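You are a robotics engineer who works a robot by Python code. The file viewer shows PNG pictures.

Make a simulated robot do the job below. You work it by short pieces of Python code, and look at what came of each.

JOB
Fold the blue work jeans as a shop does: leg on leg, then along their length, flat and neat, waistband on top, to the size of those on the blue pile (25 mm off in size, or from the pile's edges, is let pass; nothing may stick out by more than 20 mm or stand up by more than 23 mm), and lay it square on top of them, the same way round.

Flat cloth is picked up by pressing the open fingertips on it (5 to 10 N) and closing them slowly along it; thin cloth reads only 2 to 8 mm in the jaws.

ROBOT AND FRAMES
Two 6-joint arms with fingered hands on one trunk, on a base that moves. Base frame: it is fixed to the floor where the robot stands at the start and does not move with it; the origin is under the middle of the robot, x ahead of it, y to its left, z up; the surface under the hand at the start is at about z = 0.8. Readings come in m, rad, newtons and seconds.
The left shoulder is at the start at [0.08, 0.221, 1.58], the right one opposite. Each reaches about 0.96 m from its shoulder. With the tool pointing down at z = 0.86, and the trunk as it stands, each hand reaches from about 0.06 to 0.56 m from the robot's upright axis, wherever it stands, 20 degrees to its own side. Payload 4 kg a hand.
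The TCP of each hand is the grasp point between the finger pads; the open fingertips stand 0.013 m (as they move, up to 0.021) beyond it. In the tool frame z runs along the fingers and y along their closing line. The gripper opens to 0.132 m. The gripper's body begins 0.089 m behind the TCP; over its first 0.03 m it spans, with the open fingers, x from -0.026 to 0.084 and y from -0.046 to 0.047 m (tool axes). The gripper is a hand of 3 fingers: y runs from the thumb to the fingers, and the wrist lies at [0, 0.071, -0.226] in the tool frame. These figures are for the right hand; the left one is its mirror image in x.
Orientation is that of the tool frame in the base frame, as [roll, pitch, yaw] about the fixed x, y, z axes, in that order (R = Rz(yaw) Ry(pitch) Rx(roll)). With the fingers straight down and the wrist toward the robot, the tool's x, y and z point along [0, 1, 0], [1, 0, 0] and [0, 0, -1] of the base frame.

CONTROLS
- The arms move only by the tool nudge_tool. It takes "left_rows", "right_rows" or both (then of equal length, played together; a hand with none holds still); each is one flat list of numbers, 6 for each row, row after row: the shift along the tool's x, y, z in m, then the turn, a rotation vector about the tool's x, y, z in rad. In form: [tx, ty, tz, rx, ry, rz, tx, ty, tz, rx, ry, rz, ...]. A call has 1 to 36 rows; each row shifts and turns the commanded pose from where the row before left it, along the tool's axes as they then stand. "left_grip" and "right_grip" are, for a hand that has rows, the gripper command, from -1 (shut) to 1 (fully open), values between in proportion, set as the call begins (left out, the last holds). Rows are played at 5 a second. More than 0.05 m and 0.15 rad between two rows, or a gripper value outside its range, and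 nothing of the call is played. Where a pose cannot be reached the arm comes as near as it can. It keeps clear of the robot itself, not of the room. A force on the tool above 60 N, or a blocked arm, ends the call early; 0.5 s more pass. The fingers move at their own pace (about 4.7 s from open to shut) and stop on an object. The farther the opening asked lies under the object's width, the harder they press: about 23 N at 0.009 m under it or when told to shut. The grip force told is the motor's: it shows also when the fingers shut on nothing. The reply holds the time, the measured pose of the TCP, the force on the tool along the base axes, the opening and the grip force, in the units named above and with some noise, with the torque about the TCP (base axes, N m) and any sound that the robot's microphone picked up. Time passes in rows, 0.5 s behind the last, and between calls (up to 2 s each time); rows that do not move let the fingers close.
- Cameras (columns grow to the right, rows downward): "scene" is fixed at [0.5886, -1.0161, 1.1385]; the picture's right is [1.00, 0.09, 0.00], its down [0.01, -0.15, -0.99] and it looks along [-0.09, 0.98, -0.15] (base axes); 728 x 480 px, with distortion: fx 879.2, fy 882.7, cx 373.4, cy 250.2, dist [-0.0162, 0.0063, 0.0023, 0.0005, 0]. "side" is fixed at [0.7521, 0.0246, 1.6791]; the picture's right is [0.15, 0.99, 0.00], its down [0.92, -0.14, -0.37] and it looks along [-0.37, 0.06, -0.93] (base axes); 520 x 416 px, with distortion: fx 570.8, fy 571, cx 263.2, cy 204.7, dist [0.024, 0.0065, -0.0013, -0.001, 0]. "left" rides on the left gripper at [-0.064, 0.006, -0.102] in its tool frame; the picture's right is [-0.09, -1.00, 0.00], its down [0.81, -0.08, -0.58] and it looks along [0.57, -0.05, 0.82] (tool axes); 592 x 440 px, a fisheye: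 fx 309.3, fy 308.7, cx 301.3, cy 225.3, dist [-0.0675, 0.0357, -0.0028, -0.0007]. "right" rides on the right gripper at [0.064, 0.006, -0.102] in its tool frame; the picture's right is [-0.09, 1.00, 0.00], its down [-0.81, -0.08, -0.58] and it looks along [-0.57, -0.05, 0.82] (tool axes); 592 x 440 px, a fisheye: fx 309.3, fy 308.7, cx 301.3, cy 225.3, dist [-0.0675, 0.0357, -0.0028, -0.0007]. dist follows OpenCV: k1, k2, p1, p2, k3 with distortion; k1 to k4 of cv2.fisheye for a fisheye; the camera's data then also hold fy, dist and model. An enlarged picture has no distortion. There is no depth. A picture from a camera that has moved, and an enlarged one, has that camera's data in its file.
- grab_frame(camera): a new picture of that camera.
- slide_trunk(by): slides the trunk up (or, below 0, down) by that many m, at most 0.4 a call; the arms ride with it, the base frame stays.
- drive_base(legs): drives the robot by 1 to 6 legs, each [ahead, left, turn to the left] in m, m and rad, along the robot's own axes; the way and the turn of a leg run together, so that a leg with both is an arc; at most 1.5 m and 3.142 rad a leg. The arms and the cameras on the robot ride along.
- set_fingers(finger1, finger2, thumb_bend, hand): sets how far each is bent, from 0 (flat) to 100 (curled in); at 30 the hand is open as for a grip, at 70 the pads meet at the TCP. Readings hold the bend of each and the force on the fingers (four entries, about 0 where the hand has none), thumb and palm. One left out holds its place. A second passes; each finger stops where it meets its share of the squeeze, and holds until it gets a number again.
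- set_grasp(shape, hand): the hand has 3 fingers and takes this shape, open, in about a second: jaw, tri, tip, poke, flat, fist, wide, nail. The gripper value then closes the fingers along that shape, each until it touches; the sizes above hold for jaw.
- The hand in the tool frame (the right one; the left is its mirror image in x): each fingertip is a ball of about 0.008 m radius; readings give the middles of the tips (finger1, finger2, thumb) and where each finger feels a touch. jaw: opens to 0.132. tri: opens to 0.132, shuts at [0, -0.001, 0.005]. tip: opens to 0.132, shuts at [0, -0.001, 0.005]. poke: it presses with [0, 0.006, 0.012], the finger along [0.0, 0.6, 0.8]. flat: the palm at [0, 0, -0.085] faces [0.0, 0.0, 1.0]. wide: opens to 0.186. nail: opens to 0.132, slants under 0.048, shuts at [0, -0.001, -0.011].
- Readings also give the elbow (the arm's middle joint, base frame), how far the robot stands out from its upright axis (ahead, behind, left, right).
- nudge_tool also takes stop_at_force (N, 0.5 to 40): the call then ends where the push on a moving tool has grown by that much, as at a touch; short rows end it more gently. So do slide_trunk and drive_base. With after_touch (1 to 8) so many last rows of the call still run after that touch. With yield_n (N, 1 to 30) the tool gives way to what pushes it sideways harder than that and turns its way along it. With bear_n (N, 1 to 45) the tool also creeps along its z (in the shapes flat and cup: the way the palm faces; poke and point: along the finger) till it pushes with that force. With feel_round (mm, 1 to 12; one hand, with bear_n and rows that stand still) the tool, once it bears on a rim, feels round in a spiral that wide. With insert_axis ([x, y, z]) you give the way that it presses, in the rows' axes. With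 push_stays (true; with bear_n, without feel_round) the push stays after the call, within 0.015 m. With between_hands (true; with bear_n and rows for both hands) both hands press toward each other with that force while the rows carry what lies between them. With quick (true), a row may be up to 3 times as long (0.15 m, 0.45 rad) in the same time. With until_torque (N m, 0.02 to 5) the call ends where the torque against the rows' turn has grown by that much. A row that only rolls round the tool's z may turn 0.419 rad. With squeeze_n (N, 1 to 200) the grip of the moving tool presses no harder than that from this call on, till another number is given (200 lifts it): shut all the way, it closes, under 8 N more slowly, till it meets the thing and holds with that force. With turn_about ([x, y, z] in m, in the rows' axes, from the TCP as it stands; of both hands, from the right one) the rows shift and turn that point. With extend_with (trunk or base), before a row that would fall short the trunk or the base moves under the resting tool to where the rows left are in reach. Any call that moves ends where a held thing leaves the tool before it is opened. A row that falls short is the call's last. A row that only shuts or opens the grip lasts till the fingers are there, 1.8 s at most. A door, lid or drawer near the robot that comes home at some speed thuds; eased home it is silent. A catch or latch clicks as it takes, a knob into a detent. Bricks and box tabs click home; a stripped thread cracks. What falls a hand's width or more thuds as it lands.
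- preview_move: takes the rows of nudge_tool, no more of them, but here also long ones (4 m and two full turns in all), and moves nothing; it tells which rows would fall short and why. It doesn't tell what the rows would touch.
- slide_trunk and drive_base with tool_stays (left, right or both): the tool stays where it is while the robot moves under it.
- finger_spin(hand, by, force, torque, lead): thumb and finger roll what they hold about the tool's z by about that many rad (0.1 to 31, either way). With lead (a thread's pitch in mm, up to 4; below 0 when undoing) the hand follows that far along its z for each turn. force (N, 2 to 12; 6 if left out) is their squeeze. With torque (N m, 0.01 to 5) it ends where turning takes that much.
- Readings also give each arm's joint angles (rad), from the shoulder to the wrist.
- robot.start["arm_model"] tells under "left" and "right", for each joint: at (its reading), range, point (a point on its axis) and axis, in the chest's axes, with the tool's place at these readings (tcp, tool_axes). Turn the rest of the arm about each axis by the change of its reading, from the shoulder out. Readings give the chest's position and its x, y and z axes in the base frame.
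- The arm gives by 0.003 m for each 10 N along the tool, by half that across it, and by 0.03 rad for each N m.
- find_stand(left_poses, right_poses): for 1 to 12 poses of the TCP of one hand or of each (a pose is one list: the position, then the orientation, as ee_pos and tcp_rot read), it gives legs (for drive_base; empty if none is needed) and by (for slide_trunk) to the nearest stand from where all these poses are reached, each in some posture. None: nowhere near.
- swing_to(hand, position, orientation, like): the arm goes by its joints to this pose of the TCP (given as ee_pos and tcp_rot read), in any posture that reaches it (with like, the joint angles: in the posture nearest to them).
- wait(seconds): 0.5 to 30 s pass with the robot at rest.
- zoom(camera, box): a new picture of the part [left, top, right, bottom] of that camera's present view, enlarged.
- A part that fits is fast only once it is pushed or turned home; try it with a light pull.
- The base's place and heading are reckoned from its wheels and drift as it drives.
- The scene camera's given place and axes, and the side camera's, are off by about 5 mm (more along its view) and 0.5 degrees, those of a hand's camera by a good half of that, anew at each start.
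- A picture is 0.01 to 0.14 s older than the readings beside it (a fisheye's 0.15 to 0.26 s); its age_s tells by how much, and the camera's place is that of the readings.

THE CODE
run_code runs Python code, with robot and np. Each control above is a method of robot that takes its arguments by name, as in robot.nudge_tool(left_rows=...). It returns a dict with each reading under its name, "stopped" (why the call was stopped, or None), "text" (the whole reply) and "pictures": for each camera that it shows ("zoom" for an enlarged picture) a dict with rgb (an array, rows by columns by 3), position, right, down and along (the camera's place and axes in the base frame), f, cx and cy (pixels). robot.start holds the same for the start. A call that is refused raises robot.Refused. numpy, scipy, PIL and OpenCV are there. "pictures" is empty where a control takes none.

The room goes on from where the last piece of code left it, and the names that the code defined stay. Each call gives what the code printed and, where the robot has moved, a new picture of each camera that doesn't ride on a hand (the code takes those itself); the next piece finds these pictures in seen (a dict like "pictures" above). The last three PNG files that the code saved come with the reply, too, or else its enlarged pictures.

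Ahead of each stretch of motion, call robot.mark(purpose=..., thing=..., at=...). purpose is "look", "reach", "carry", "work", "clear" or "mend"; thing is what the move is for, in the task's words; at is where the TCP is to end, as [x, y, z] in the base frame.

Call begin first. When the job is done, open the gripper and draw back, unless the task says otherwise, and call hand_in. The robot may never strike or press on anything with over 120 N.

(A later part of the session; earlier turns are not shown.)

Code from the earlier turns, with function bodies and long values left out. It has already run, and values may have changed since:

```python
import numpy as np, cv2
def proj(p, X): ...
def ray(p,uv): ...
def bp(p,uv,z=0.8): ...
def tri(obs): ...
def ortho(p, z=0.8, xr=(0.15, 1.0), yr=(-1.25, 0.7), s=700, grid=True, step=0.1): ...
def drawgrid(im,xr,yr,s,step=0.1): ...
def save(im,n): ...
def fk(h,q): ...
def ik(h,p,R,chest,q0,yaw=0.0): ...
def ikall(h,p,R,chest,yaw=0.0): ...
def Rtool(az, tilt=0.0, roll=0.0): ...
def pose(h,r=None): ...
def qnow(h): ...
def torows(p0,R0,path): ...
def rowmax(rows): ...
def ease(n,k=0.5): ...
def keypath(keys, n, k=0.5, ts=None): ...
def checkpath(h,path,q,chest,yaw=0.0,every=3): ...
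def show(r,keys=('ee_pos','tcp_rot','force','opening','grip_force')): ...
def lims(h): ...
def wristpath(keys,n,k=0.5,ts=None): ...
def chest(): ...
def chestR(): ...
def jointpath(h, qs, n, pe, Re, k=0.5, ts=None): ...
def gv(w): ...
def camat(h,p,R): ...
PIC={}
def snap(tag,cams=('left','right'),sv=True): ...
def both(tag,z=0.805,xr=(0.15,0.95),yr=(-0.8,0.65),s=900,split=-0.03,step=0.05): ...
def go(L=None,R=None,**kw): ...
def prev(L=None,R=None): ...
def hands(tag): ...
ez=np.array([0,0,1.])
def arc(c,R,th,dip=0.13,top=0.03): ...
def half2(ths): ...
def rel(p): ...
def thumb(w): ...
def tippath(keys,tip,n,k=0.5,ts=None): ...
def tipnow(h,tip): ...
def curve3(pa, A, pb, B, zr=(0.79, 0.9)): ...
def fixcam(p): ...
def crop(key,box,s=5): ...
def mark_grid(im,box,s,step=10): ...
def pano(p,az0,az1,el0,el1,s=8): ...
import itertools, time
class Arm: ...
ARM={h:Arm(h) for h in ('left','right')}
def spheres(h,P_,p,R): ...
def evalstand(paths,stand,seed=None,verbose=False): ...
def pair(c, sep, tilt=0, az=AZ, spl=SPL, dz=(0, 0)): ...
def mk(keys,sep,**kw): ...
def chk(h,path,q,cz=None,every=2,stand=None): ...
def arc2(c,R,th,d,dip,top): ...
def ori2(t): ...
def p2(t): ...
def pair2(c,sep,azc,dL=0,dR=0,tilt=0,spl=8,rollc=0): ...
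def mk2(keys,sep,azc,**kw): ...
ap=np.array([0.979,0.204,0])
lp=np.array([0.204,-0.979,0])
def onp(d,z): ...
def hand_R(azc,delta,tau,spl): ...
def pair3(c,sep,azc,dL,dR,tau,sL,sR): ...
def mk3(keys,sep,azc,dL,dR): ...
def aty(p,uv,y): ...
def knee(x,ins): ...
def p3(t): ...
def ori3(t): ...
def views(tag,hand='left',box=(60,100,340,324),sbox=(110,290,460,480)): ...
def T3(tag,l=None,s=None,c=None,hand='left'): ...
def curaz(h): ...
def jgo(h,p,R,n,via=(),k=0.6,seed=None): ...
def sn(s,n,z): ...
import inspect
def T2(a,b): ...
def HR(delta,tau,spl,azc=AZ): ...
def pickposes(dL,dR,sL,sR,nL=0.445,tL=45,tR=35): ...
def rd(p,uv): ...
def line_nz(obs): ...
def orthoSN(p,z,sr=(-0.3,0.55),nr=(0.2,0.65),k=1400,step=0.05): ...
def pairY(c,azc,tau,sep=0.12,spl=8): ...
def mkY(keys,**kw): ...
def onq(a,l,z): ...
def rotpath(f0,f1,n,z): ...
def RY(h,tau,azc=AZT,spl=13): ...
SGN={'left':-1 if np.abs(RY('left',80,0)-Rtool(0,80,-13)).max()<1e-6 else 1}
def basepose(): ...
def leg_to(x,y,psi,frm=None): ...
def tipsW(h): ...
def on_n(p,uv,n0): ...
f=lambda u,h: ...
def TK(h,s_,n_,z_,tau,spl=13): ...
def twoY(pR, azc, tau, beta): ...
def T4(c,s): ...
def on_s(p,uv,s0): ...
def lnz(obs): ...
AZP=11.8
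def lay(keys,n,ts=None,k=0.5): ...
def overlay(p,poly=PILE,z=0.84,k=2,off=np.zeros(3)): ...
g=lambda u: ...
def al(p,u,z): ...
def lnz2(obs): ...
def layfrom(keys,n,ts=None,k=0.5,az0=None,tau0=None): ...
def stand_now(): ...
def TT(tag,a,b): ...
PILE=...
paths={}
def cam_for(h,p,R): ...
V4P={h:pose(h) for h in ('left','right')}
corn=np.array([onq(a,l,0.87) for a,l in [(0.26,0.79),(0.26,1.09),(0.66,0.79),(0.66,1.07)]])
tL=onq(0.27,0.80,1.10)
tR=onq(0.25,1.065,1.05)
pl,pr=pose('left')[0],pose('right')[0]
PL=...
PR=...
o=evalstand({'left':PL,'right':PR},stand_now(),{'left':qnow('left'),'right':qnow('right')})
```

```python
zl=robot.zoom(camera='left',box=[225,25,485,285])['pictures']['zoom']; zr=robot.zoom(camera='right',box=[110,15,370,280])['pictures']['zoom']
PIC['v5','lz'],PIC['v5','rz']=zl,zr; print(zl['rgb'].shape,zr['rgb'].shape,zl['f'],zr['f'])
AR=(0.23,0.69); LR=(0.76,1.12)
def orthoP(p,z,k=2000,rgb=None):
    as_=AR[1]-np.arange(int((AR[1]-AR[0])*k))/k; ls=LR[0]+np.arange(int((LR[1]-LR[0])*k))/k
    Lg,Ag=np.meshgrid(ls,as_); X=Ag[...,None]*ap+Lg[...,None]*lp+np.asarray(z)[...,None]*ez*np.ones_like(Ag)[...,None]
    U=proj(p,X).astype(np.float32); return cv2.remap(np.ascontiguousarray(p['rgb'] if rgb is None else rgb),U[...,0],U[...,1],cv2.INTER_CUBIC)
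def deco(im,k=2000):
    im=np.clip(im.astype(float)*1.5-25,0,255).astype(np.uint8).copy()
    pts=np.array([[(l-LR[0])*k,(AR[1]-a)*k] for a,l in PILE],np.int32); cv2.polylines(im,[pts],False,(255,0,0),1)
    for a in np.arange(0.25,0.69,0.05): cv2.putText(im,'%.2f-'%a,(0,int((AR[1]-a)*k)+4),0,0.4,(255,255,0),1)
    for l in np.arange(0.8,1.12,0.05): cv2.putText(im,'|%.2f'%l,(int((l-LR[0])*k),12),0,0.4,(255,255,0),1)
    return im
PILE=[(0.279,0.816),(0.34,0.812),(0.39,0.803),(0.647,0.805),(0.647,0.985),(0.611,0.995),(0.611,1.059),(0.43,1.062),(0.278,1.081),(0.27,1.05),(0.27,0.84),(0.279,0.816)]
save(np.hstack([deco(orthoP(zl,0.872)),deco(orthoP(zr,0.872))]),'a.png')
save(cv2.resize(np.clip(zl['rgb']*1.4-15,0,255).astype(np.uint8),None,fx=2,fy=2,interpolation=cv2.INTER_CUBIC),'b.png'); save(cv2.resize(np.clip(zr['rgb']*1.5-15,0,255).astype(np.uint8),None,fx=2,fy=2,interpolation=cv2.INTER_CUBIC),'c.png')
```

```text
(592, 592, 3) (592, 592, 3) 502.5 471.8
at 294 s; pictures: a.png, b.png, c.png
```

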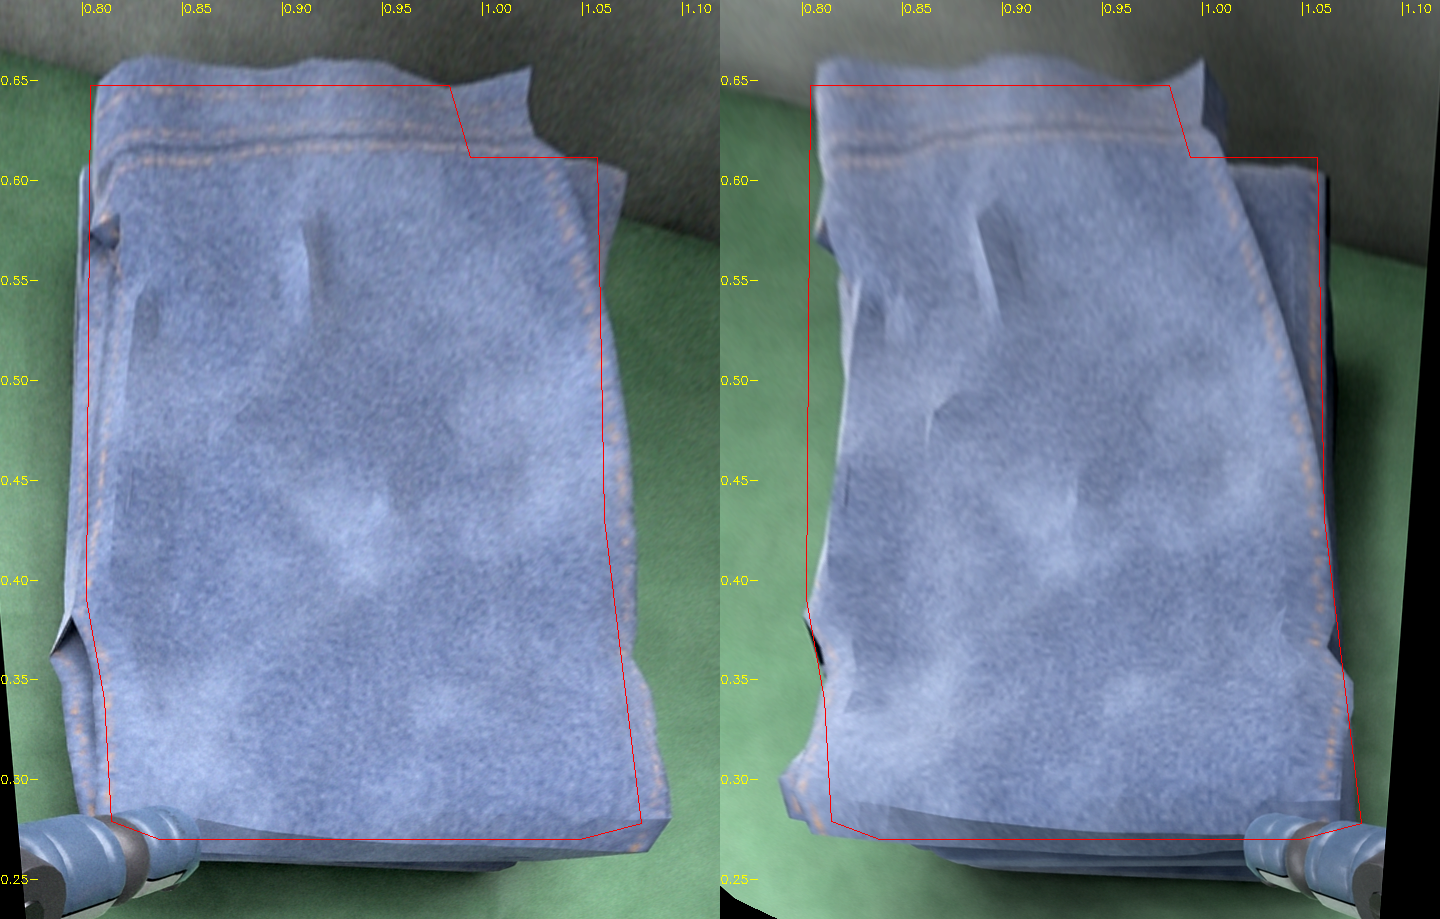

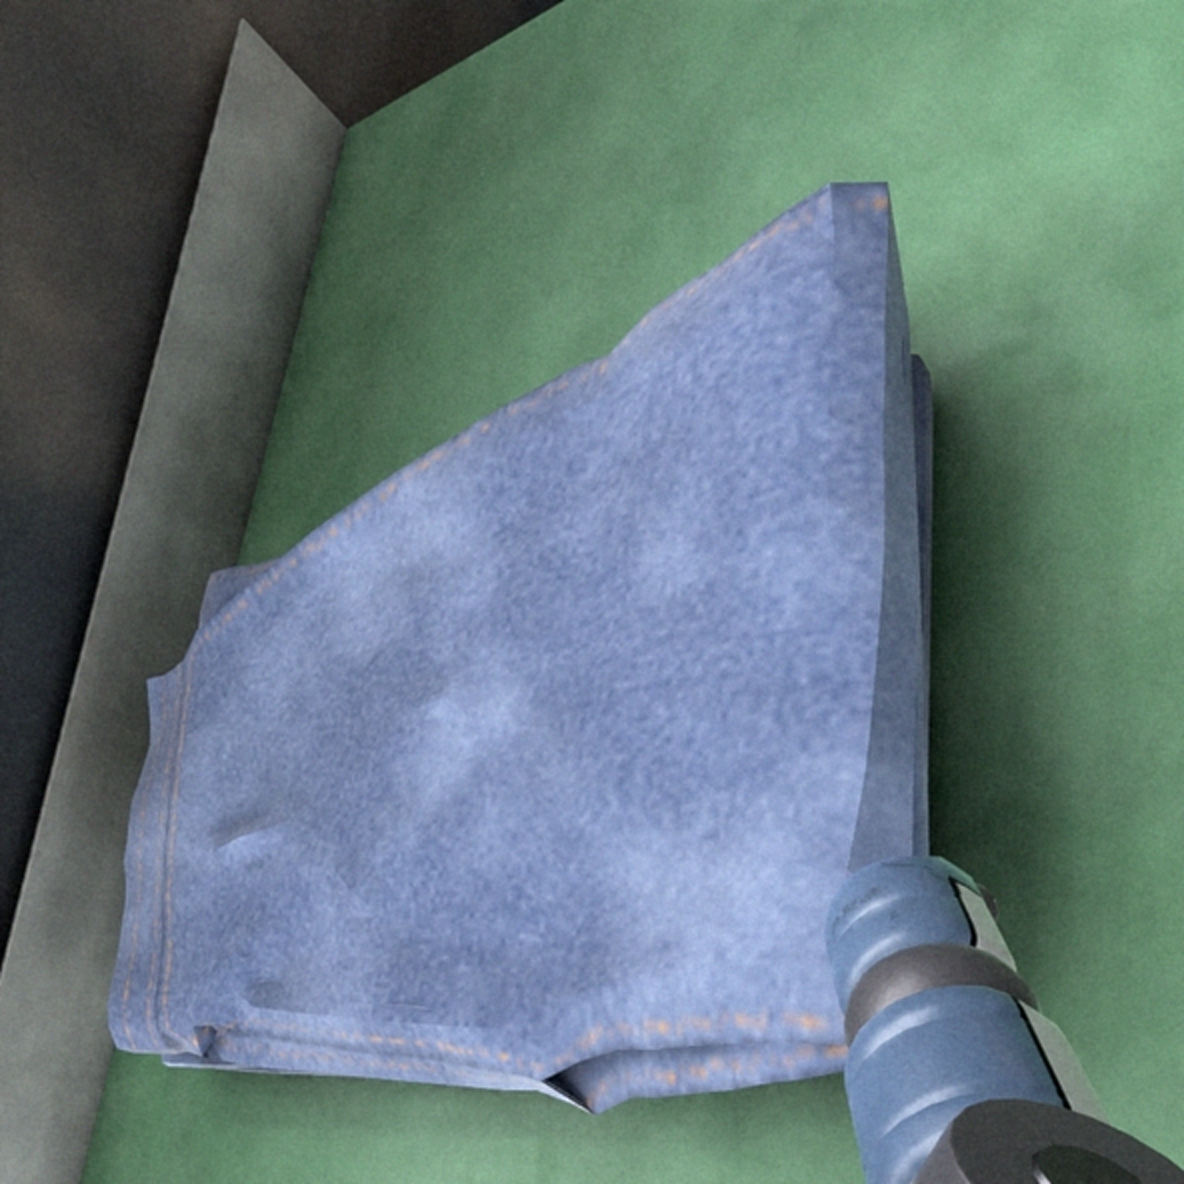

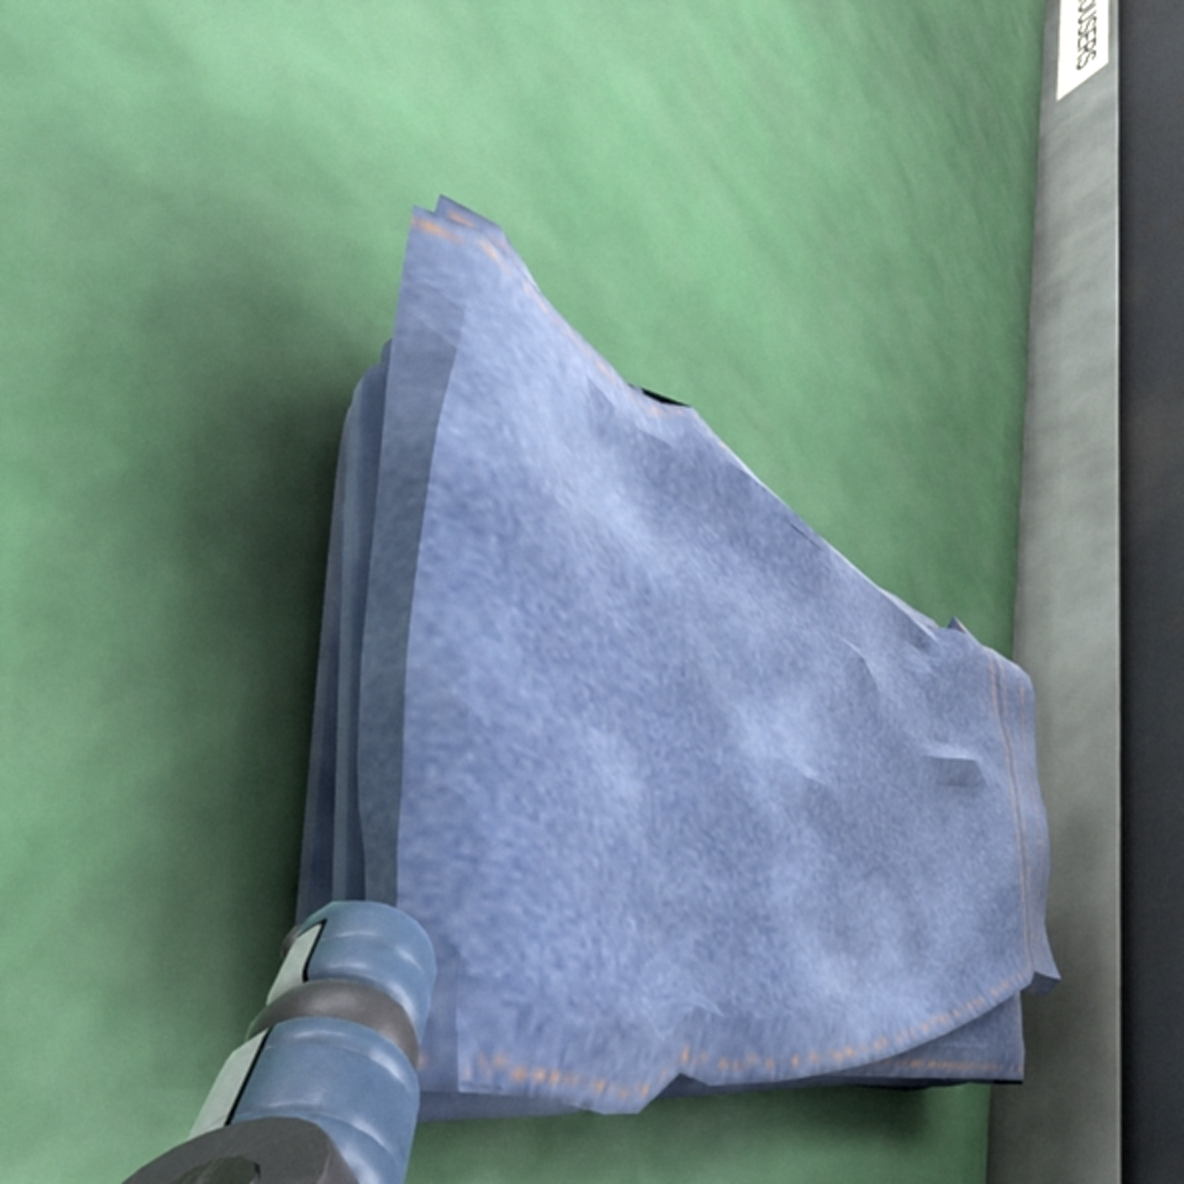

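```python
def TZ(a,b,tag='v5'):
    X,e=tri([(PIC[tag,'lz'],g(a)),(PIC[tag,'rz'],g(b))]); return 'a %.3f l %.3f z %.3f e %.4f'%(X@ap,X@lp,X[2],max(e))
for nm,a,b in [('C2 top',(148,680),(1058,977)),('knee corner top',(210,574),(1025,1056)),('knee corner top2',(210,574),(1022,1081)),('ridge end',(216,852),(978,760)),('ridge foot',(208,838),(980,784)),('pleat tip',(196,1027),(955,618)),('pleat tip b',(203,1058),(948,628)),
   ('crotch',(545,1078),(693,406)),('foldB R top',(830,183),(458,1090)),('band loop',(108,1020),(1032,680)),('hip notch',(608,354),(680,1075))]:
    print(nm,TZ(a,b))
def hmap(pL,pR,k=1000,zs=np.arange(0.85,0.915,0.001),win=21):
    gl=cv2.cvtColor(pL['rgb'],cv2.COLOR_RGB2GRAY).astype(np.float32); gr=cv2.cvtColor(pR['rgb'],cv2.COLOR_RGB2GRAY).astype(np.float32)
    best=None; C=[]
    for z in zs:
        A_=orthoP(pL,z,k,gl); B0=orthoP(pR,z,k,gr); cs=[]
        hp=lambda I: cv2.GaussianBlur(I,(0,0),1.0)-cv2.GaussianBlur(I,(0,0),5)
        A_=hp(A_); B0=hp(B0); bl=lambda I: cv2.GaussianBlur(I,(0,0),win/3.)
        for dy in range(-4,5):
            B_=np.roll(B0,dy,0); cs.append(bl(A_*B_)/np.sqrt(bl(A_*A_)*bl(B_*B_)+1e-6))
        C.append(cs)
    return np.array(C),zs
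C,zs=hmap(zl,zr)
sc_=C[:,:,60:400,70:290].max(0).mean((1,2)); print(np.round(sc_,2)); dyb=int(sc_.argmax())
Cb=C[:,max(dyb-1,0):dyb+2].max(1); H=zs[Cb.argmax(0)]; Q=Cb.max(0)
vis=cv2.applyColorMap(np.clip((H-0.86)/0.04*255,0,255).astype(np.uint8),cv2.COLORMAP_JET)[...,::-1].copy(); vis[Q<0.45]=0
vis=cv2.resize(vis,None,fx=2,fy=2,interpolation=cv2.INTER_NEAREST); pts=np.array([[(l-LR[0])*2000,(AR[1]-a)*2000] for a,l in PILE],np.int32); cv2.polylines(vis,[pts],False,(255,255,255),1)
save(vis,'a.png')
for a in np.arange(0.64,0.27,-0.02):
    i=int((AR[1]-a)*1000); print('%.2f'%a,' '.join(('%3d'%round(H[i,int((l-LR[0])*1000)]*1000-800) if Q[i,int((l-LR[0])*1000)]>0.45 else '  .') for l in np.arange(0.81,1.08,0.02)))
```

```text
C2 top a 0.623 l 1.008 z 0.891 e 0.0018
knee corner top a 0.576 l 1.053 z 0.891 e 0.0016
knee corner top2 a 0.592 l 1.064 z 0.879 e 0.0015
ridge end a 0.555 l 0.901 z 0.889 e 0.0005
ridge foot a 0.565 l 0.910 z 0.885 e 0.0019
pleat tip a 0.562 l 0.816 z 0.882 e 0.0039
pleat tip b a 0.584 l 0.804 z 0.862 e 0.0016
crotch a 0.385 l 0.797 z 0.868 e 0.0012
foldB R top a 0.275 l 1.071 z 0.896 e 0.0015
band loop a 0.640 l 0.822 z 0.883 e 0.0013
hip notch a 0.356 l 1.065 z 0.883 e 0.0007
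[0.43 0.45 0.47 0.49 0.49 0.48 0.46 0.41 0.36]
0.64  72   .  89  64  77  79  77   .  59  80   .  50  52   .
0.62  70  69  70  77  77  78  79  78   .   .  90  90  64   .
0.60   .   .  75   .  81  82  82  83  83   .  92   .  59  60
0.58  71   .   .   .   .   .   .   .   .   .   .   .   .  81
0.56   .  51  51   .   .  89   .   .   .   .  99   .   .  74
0.54  71  71  70   .  90  90  84   .   .   .  99  98   .  73
0.52  52  71  70   .   .  84   .   .  83   .   .  95  95  76
0.50  54  70  71  71  80  80  80  81  81  83  84  91  94  77
0.48  65   .  72   .  80  80  80  80  81  82  82  85  92  79
0.46  57   .  72   .  79  79  81  81  81  82  82   .  89  81
0.44   .  74  71  75  79  80  82  83  81  82  82  83  87  84
0.42   .  71  70   .  79  80  81  84  81  82  83  84  86  84
0.40 110  70  70   .  79  80  80  81  81  82  82  83  85  82
0.38  65  70  69   .  79  80  80  81  81  82  82  84  86  81
0.36  66  71  69  70  78  80  81  81  81  82  83  84  85  82
0.34  71   .  71  72  79  81  83  83  83  85  85  86   .  81
0.32   .  83   .   .   .   .  85  86  87  88   .  92   .  85
0.30   .   .  84   .   .   .   .  88  89   .   .   .   .  91
0.28   .   .   .   .   .  90  87  90  90   .   .   .   .   .
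at 294 s; pictures: a.png
```

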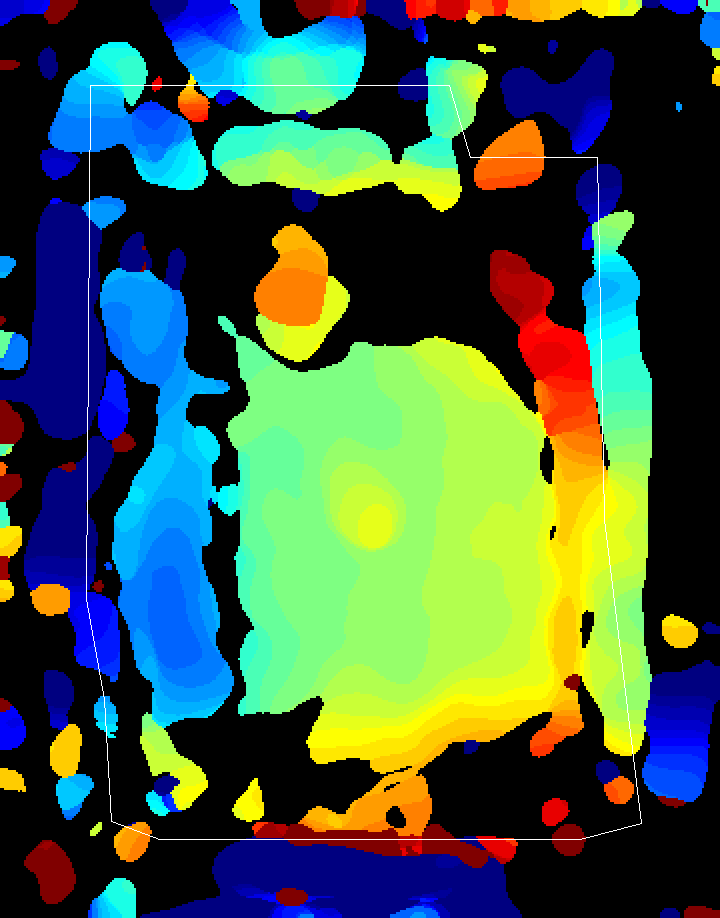

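```python
def TM(*obs):
    X,e=tri([(PIC[k],g(u)) for k,u in obs]); return 'a %.3f l %.3f z %.3f e %.4f'%(X@ap,X@lp,X[2],max(e))
print('crotch low',TM((('v4','left'),(688,306)),(('v5','lz'),(595,1113)),(('v5','rz'),(630,384))))
print('crotch up',TM((('v4','left'),(624,265)),(('v5','lz'),(545,1078)),(('v5','rz'),(693,406))))
print('near-left 1',TM((('v4','left'),(993,345)),(('v5','rz'),(441,196))))
print('near-left 2',TM((('v4','left'),(1036,320)),(('v5','rz'),(413,207))))
print('foldB R top',TM((('v4','right'),(126,305)),(('v5','lz'),(830,183)),(('v5','rz'),(458,1090))))
print('foldB R front',TM((('v4','right'),(37,327)),(('v5','lz'),(887,183))))
print('C2',TM((('v4','right'),(836,99)),(('v5','lz'),(148,680)),(('v5','rz'),(1058,977))))
print('knee',TM((('v4','right'),(810,192)),(('v5','rz'),(1022,1081))),TM((('v4','right'),(814,162)),(('v5','rz'),(1025,1056))))
print('table corner',TM((('v4','right'),(707,667)),(('v5','lz'),(347,128))))
# table height by the same stereo, in front of the pile
AR0,LR0=AR,LR
for AR,LR in (((0.30,0.50),(1.13,1.22)),((0.32,0.55),(0.62,0.74))):
    Ct,zt_=hmap(PIC['v5','left'],PIC['v5','right'],k=500,zs=np.arange(0.78,0.825,0.001),win=40)
    s_=Ct.mean((2,3)); i,j=np.unravel_index(s_.argmax(),s_.shape); print('table z',zt_[i],'dy',j-4,s_.max())
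AR,LR=AR0,LR0
```

```text
crotch low a 0.373 l 0.785 z 0.851 e 0.0029
crotch up a 0.385 l 0.796 z 0.869 e 0.0018
near-left 1 a 0.277 l 0.800 z 0.876 e 0.0020
near-left 2 a 0.271 l 0.806 z 0.872 e 0.0020
foldB R top a 0.277 l 1.073 z 0.894 e 0.0030
foldB R front a 0.265 l 1.073 z 0.882 e 0.0029
C2 a 0.624 l 1.007 z 0.889 e 0.0028
knee a 0.597 l 1.064 z 0.874 e 0.0006 a 0.596 l 1.049 z 0.878 e 0.0015
table corner a 0.588 l 1.409 z 0.807 e 0.0018
table z 0.811 dy -1 0.22258715
table z 0.793 dy -2 0.19483979
at 294 s; pictures: none, as the robot has not moved
```

```python
save(np.hstack([deco(orthoP(zl,0.896)),deco(orthoP(zr,0.896))]),'a.png')
v4l=PIC['v4','left']['rgb'][60:200,280:560]; v4r=PIC['v4','right']['rgb'][0:140,230:440]
save(np.clip(cv2.resize(v4l,None,fx=4,fy=4,interpolation=cv2.INTER_CUBIC)*1.1,0,255).astype(np.uint8),'b.png')
save(np.clip(cv2.resize(v4r,None,fx=5,fy=5,interpolation=cv2.INTER_CUBIC)*1.5,0,255).astype(np.uint8),'c.png')
```

```text
at 294 s; pictures: a.png, b.png, c.png
```

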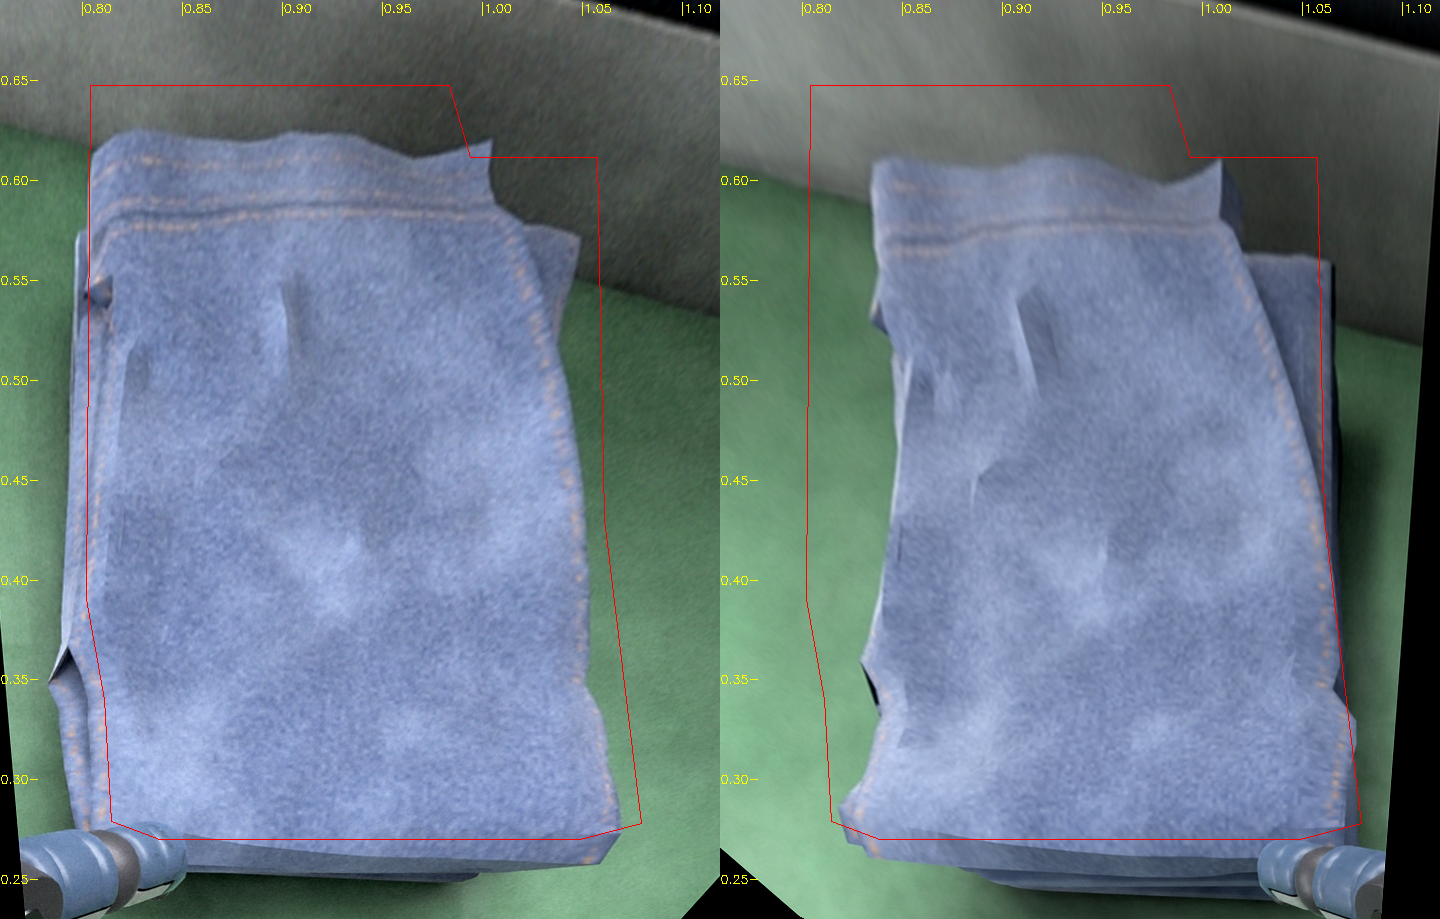

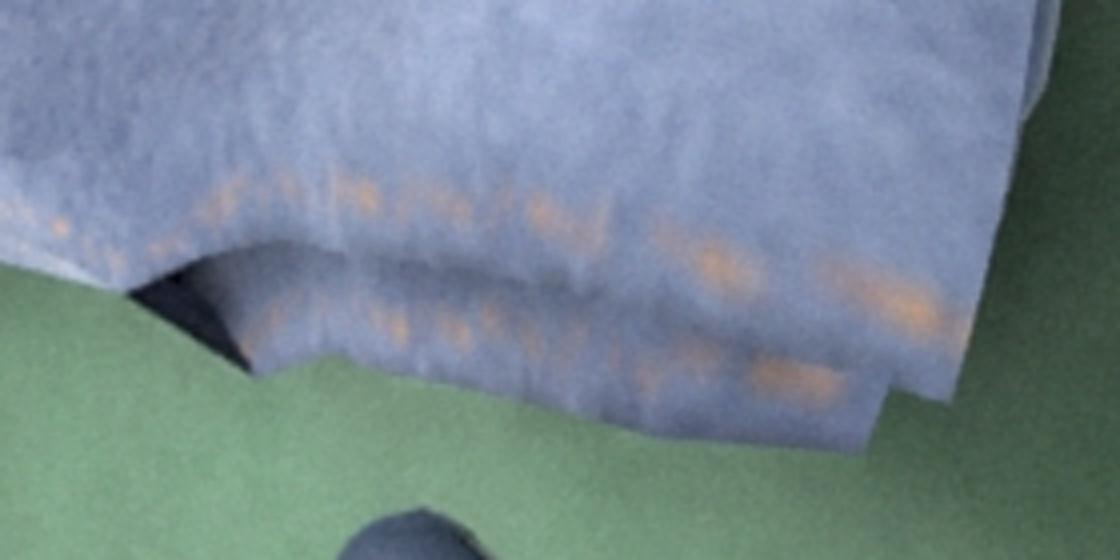

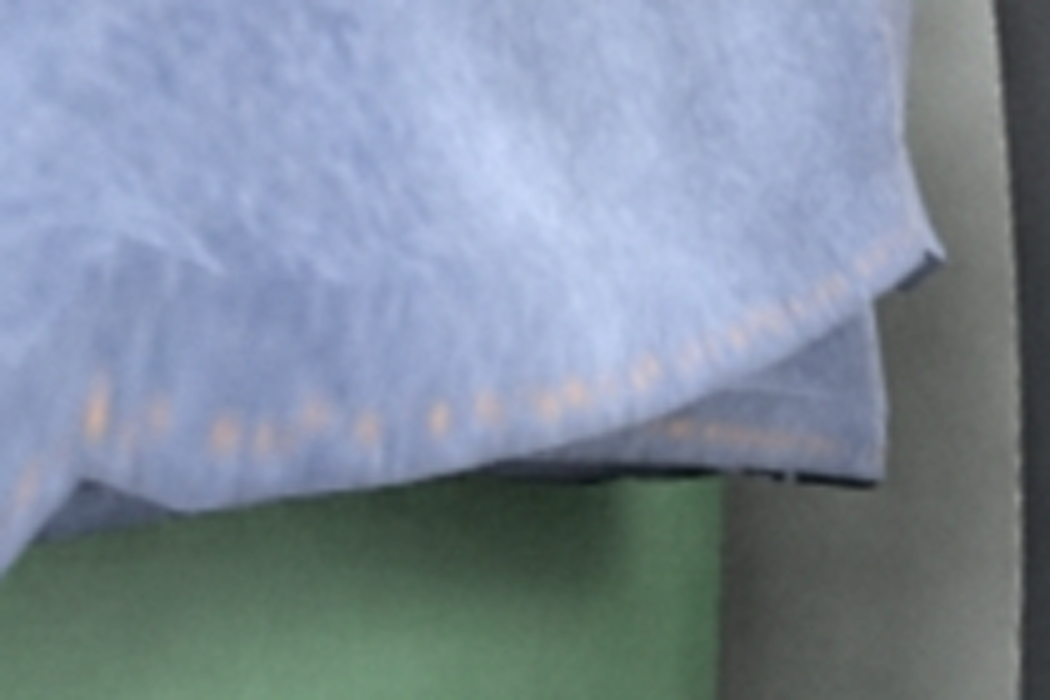

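```python
w=0.05; TH=thumb(w)
def PK(a,l,z,az,tau=58,ro=0): return [*onq(a,l,z),az,tau,ro]
t0_=tipnow('right',TH)
PR=tippath([[*t0_,AZP,58,45*SGN['right']],PK(0.47,1.04,0.975,24,58,14*SGN['right']),PK(0.565,1.015,0.935,30),PK(0.576,1.012,0.914,30)],TH,17,k=0.6,ts=[0,2,3.3,4])
q=chk('right',PR,qnow('right'),every=0)
dn=tippath([PK(0.576,1.012,0.914,30),PK(0.577,1.016,0.893,30),PK(0.579,1.023,0.872,30),PK(0.579,1.024,0.852,30)],TH,12,k=0.01,ts=[0,1,2,3])
q=chk('right',dn,q,every=0)
if prev(None,PR):
    robot.mark(purpose='reach',thing='blue work jeans',at=[float(v) for v in PR[-1][0]])
    r=show(go(R=PR,right_grip=gv(w)))
    snap('x0',sv=False)
    zz=robot.zoom(camera='left',box=[225,60,385,220])['pictures']['zoom']; save(cv2.resize(np.clip(zz['rgb']*1.4-15,0,255).astype(np.uint8),None,fx=1.5,fy=1.5,interpolation=cv2.INTER_CUBIC),'a.png')
    save(cv2.resize(np.clip(PIC['x0','right']['rgb']*1.2,0,255).astype(np.uint8),None,fx=2,fy=2,interpolation=cv2.INTER_CUBIC),'b.png')
```

```text
right err 0.0002 margin 0.11 step 0.14
right err 0.2132 margin 0.00 step 0.03
R (17, np.float64(0.0333), np.float64(0.053))
every row is in reach
t 298.8 stopped: None
  left {'ee_pos': [0.4281, -0.7271, 1.1003], 'tcp_rot': [2.127, 0.483, 1.135], 'force': [2.9, -0.5, 1.7], 'opening': 0.1306, 'grip_force': 0.0}
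  right {'ee_pos': [0.7824, -0.8644, 0.9466], 'tcp_rot': [2.128, 0.003, 2.095], 'force': [2.5, 1.3, 3.0], 'opening': 0.0502, 'grip_force': 0.0}
  chest [0.0283, -0.7901, 1.5853] base [0.0236, -0.791, 0.004]
at 299 s; pictures: scene, side, a.png, b.png
```

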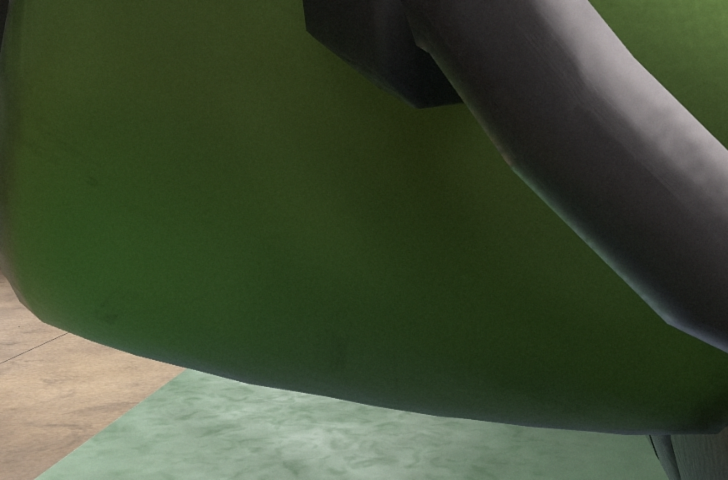

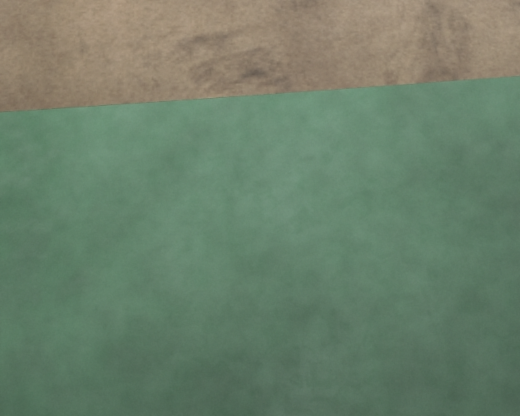

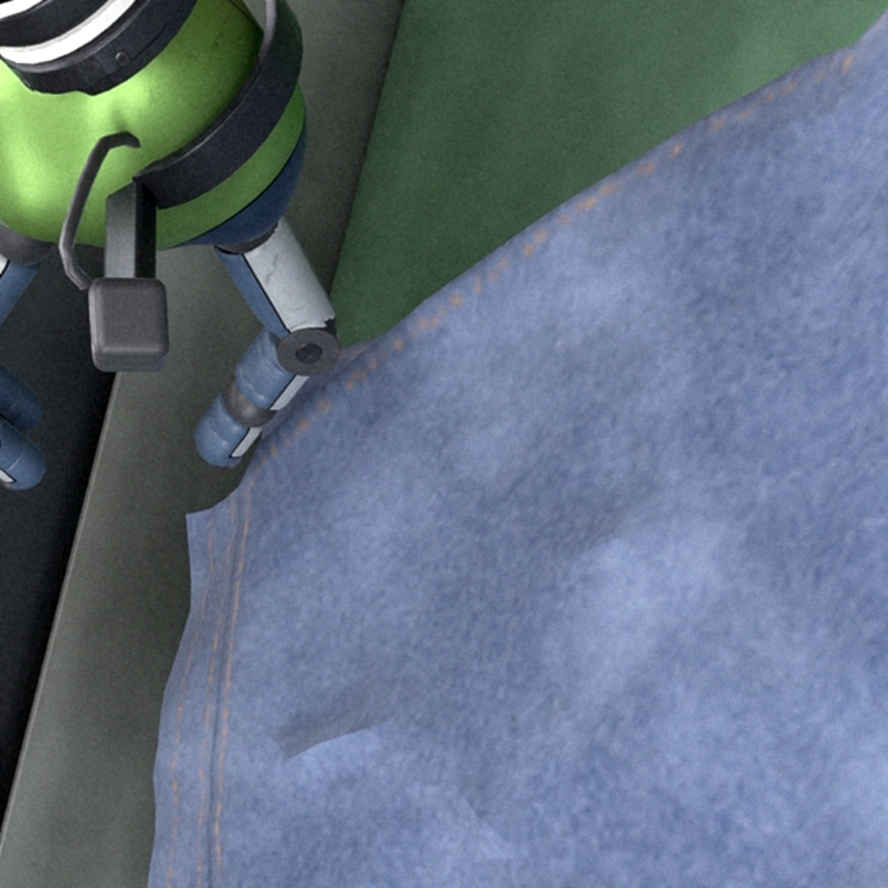

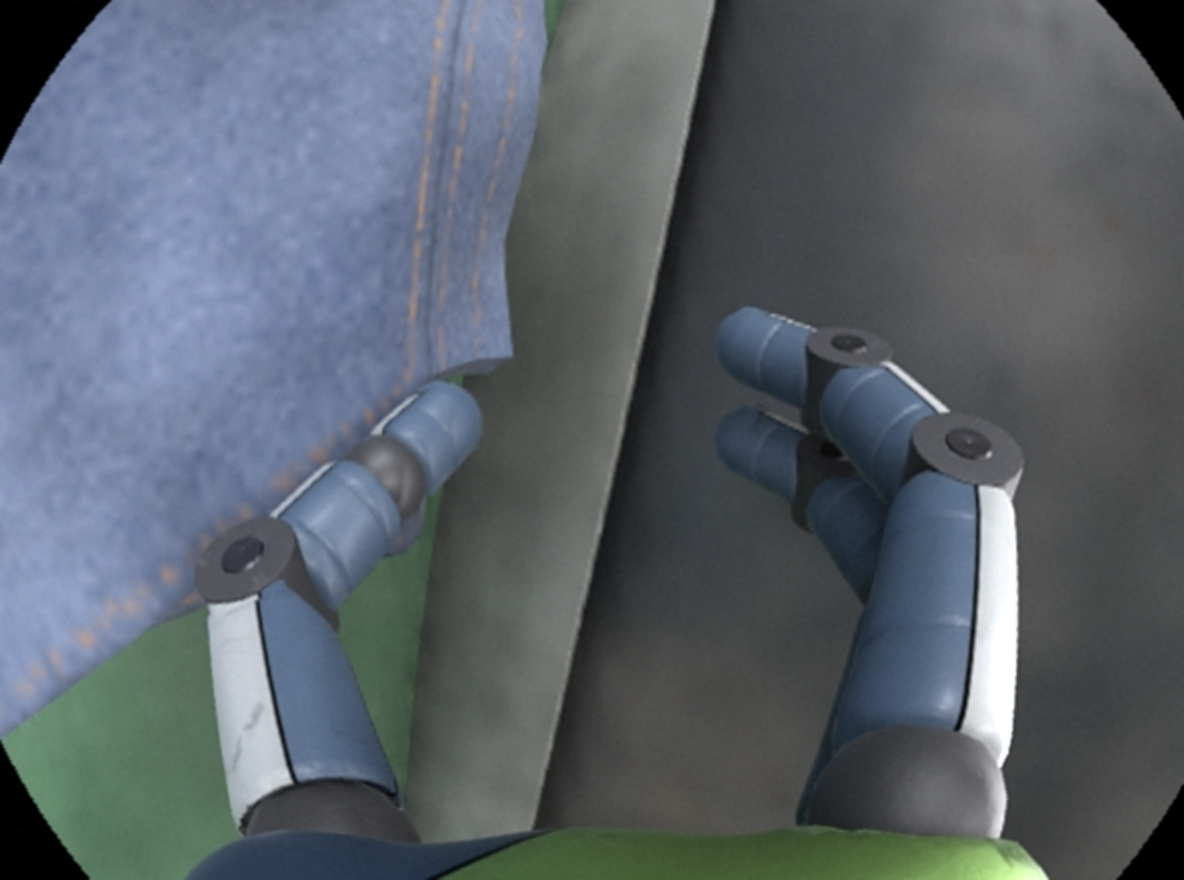

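```python
robot.mark(purpose='work',thing='blue work jeans',at=[float(v) for v in dn[-3][0]])
r=show(robot.slide_trunk(by=-0.07,tool_stays='right'))
t0_=tipnow('right',TH); print(t0_@ap,t0_@lp,t0_[2])
dn=tippath([[*t0_,30,58,0],PK(0.577,1.016,0.893,30),PK(0.579,1.023,0.872,30),PK(0.579,1.024,0.850,30)],TH,13,k=0.01,ts=[0,1,2,3])
q=chk('right',dn,qnow('right'),every=0)
r=show(go(R=dn,stop_at_force=9))
t0_=tipnow('right',TH); print(t0_@ap,t0_@lp,t0_[2])
snap('x1',sv=False)
zz=robot.zoom(camera='left',box=[190,10,400,220])['pictures']['zoom']; save(cv2.resize(np.clip(zz['rgb']*1.4-15,0,255).astype(np.uint8),None,fx=1.5,fy=1.5,interpolation=cv2.INTER_CUBIC),'a.png')
save(cv2.resize(np.clip(PIC['x1','right']['rgb']*1.2,0,255).astype(np.uint8),None,fx=2,fy=2,interpolation=cv2.INTER_CUBIC),'b.png')
```

```text
t 300.5 stopped: None
  left {'ee_pos': [0.4276, -0.7269, 1.0304], 'tcp_rot': [2.127, 0.483, 1.135], 'force': [2.5, -0.3, 2.5], 'opening': 0.1306, 'grip_force': 0.1}
  right {'ee_pos': [0.7821, -0.8645, 0.947], 'tcp_rot': [2.128, 0.003, 2.095], 'force': [2.7, 1.7, 2.8], 'opening': 0.0502, 'grip_force': 0.0}
  chest [0.0278, -0.7901, 1.5153] base [0.0236, -0.791, 0.004]
0.5758998623331697 1.0104208332291211 0.9157634097465795
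right err 0.0002 margin 0.18 step 0.08
t 303.4 stopped: stopped in row 12 (right hand): the force on the tool changed by as much as was asked; the commanded pose now lies on the row's line, as far along as the tool got
  left {'ee_pos': [0.4279, -0.7266, 1.0299], 'tcp_rot': [2.127, 0.483, 1.135], 'force': [3.3, -0.6, 2.7], 'opening': 0.1306, 'grip_force': 0.0}
  right {'ee_pos': [0.788, -0.8762, 0.9022], 'tcp_rot': [2.131, 0.0, 2.096], 'force': [-1.2, 3.5, 11.2], 'opening': 0.0486, 'grip_force': 0.0}
  chest [0.027, -0.7897, 1.5154] base [0.0237, -0.791, 0.004]
0.5791753359755457 1.0230326248882398 0.8710058908531559
at 304 s; pictures: scene, side, a.png, b.png
```

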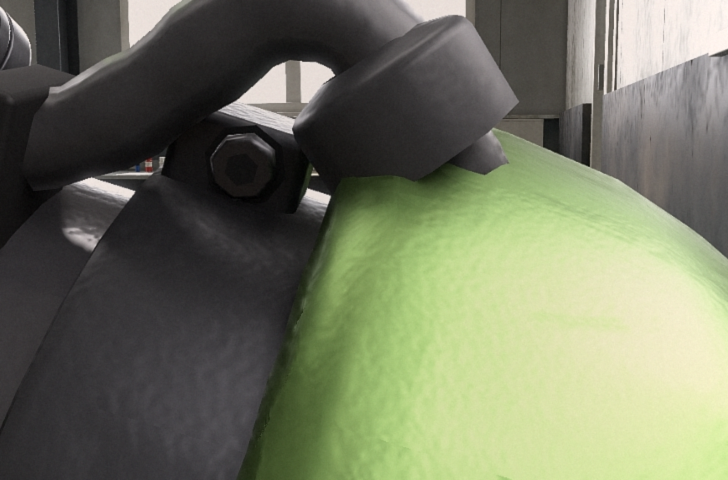

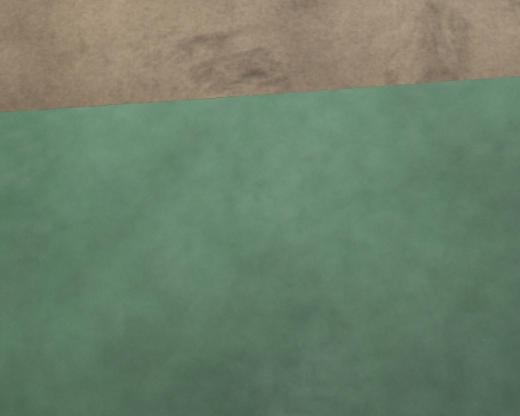

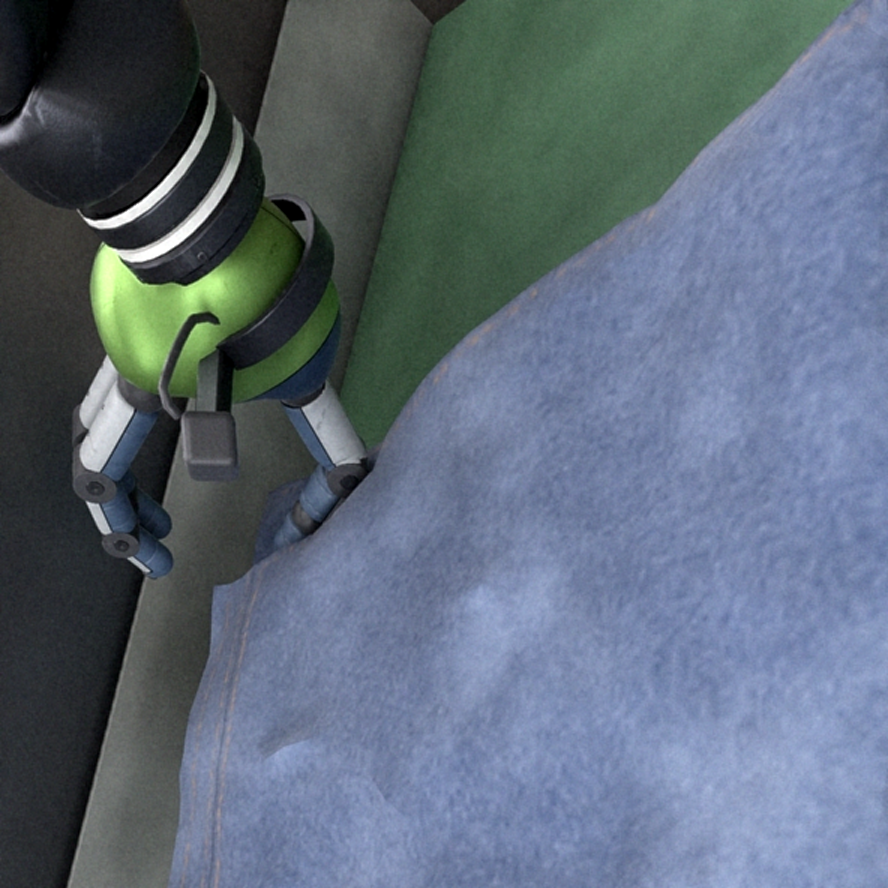

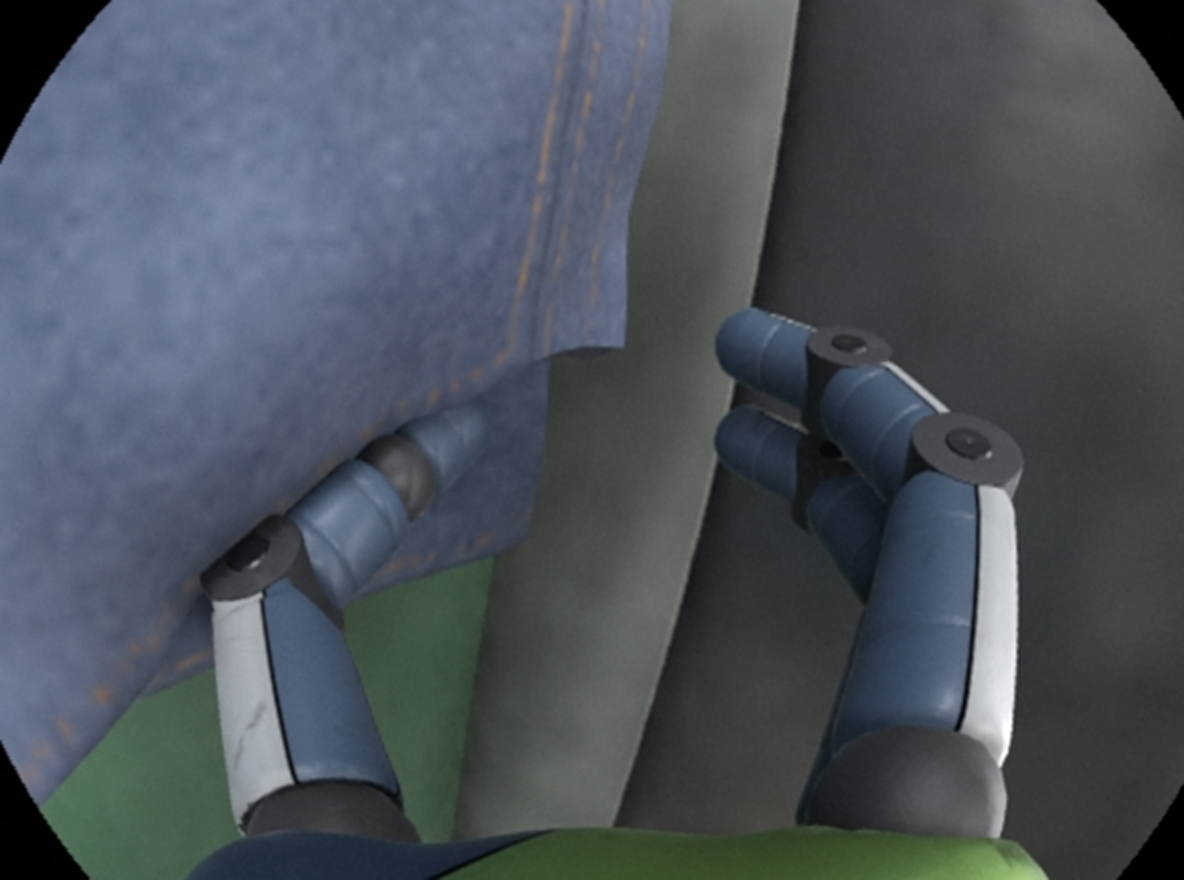

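```python
t0_=tipnow('right',TH)
PR=tippath([[*t0_,30,58,0],PK(0.578,1.026,0.905,30),PK(0.55,1.035,0.935,28),PK(0.38,1.052,0.94,17),PK(0.313,1.052,0.915,AZP)],TH,18,k=0.5,ts=[0,1.3,2.2,4.6,6])
q=chk('right',PR,qnow('right'),every=0)
if prev(None,PR):
    robot.mark(purpose='reach',thing='blue work jeans',at=[float(v) for v in PR[-1][0]])
    r=show(go(R=PR))
    snap('x2',sv=False)
    PIC['x2','lz']=robot.zoom(camera='left',box=[190,10,400,220])['pictures']['zoom']; save(cv2.resize(np.clip(PIC['x2','lz']['rgb']*1.4-15,0,255).astype(np.uint8),None,fx=2,fy=2,interpolation=cv2.INTER_CUBIC),'a.png')
    save(cv2.resize(np.clip(PIC['x2','right']['rgb']*1.2,0,255).astype(np.uint8),None,fx=2,fy=2,interpolation=cv2.INTER_CUBIC),'b.png')
    # the seam as it lay before, drawn into the new left picture
    SEAM0=[(0.575,1.017,0.899),(0.55,1.027,0.899),(0.53,1.033,0.898),(0.50,1.043,0.895),(0.45,1.057,0.889),(0.40,1.064,0.885)]
    im=np.clip(PIC['x2','lz']['rgb']*1.4-15,0,255).astype(np.uint8); im=cv2.resize(im,None,fx=2,fy=2,interpolation=cv2.INTER_CUBIC)
    for a,l,z_ in SEAM0:
        for dz,col in ((0,(255,0,0)),(-0.01,(255,255,0))):
            u=np.ravel((proj(PIC['x2','lz'],onq(a,l,z_+dz))+0.5)*2-0.5); cv2.circle(im,(int(u[0]),int(u[1])),3,col,-1)
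    save(im,'a.png')
```

```text
right err 0.0002 margin 0.44 step 0.14
R (18, np.float64(0.0344), np.float64(0.038))
every row is in reach
t 308.2 stopped: None
  left {'ee_pos': [0.4272, -0.7271, 1.03], 'tcp_rot': [2.125, 0.482, 1.134], 'force': [2.7, -0.5, 2.2], 'opening': 0.1306, 'grip_force': 0.0}
  right {'ee_pos': [0.5352, -0.9645, 0.9431], 'tcp_rot': [2.129, 0.0, 1.777], 'force': [1.9, 1.4, 3.0], 'opening': 0.0506, 'grip_force': 0.1}
  chest [0.0261, -0.7904, 1.5154] base [0.0236, -0.791, 0.004]
at 308 s; pictures: scene, side, b.png, a.png
```

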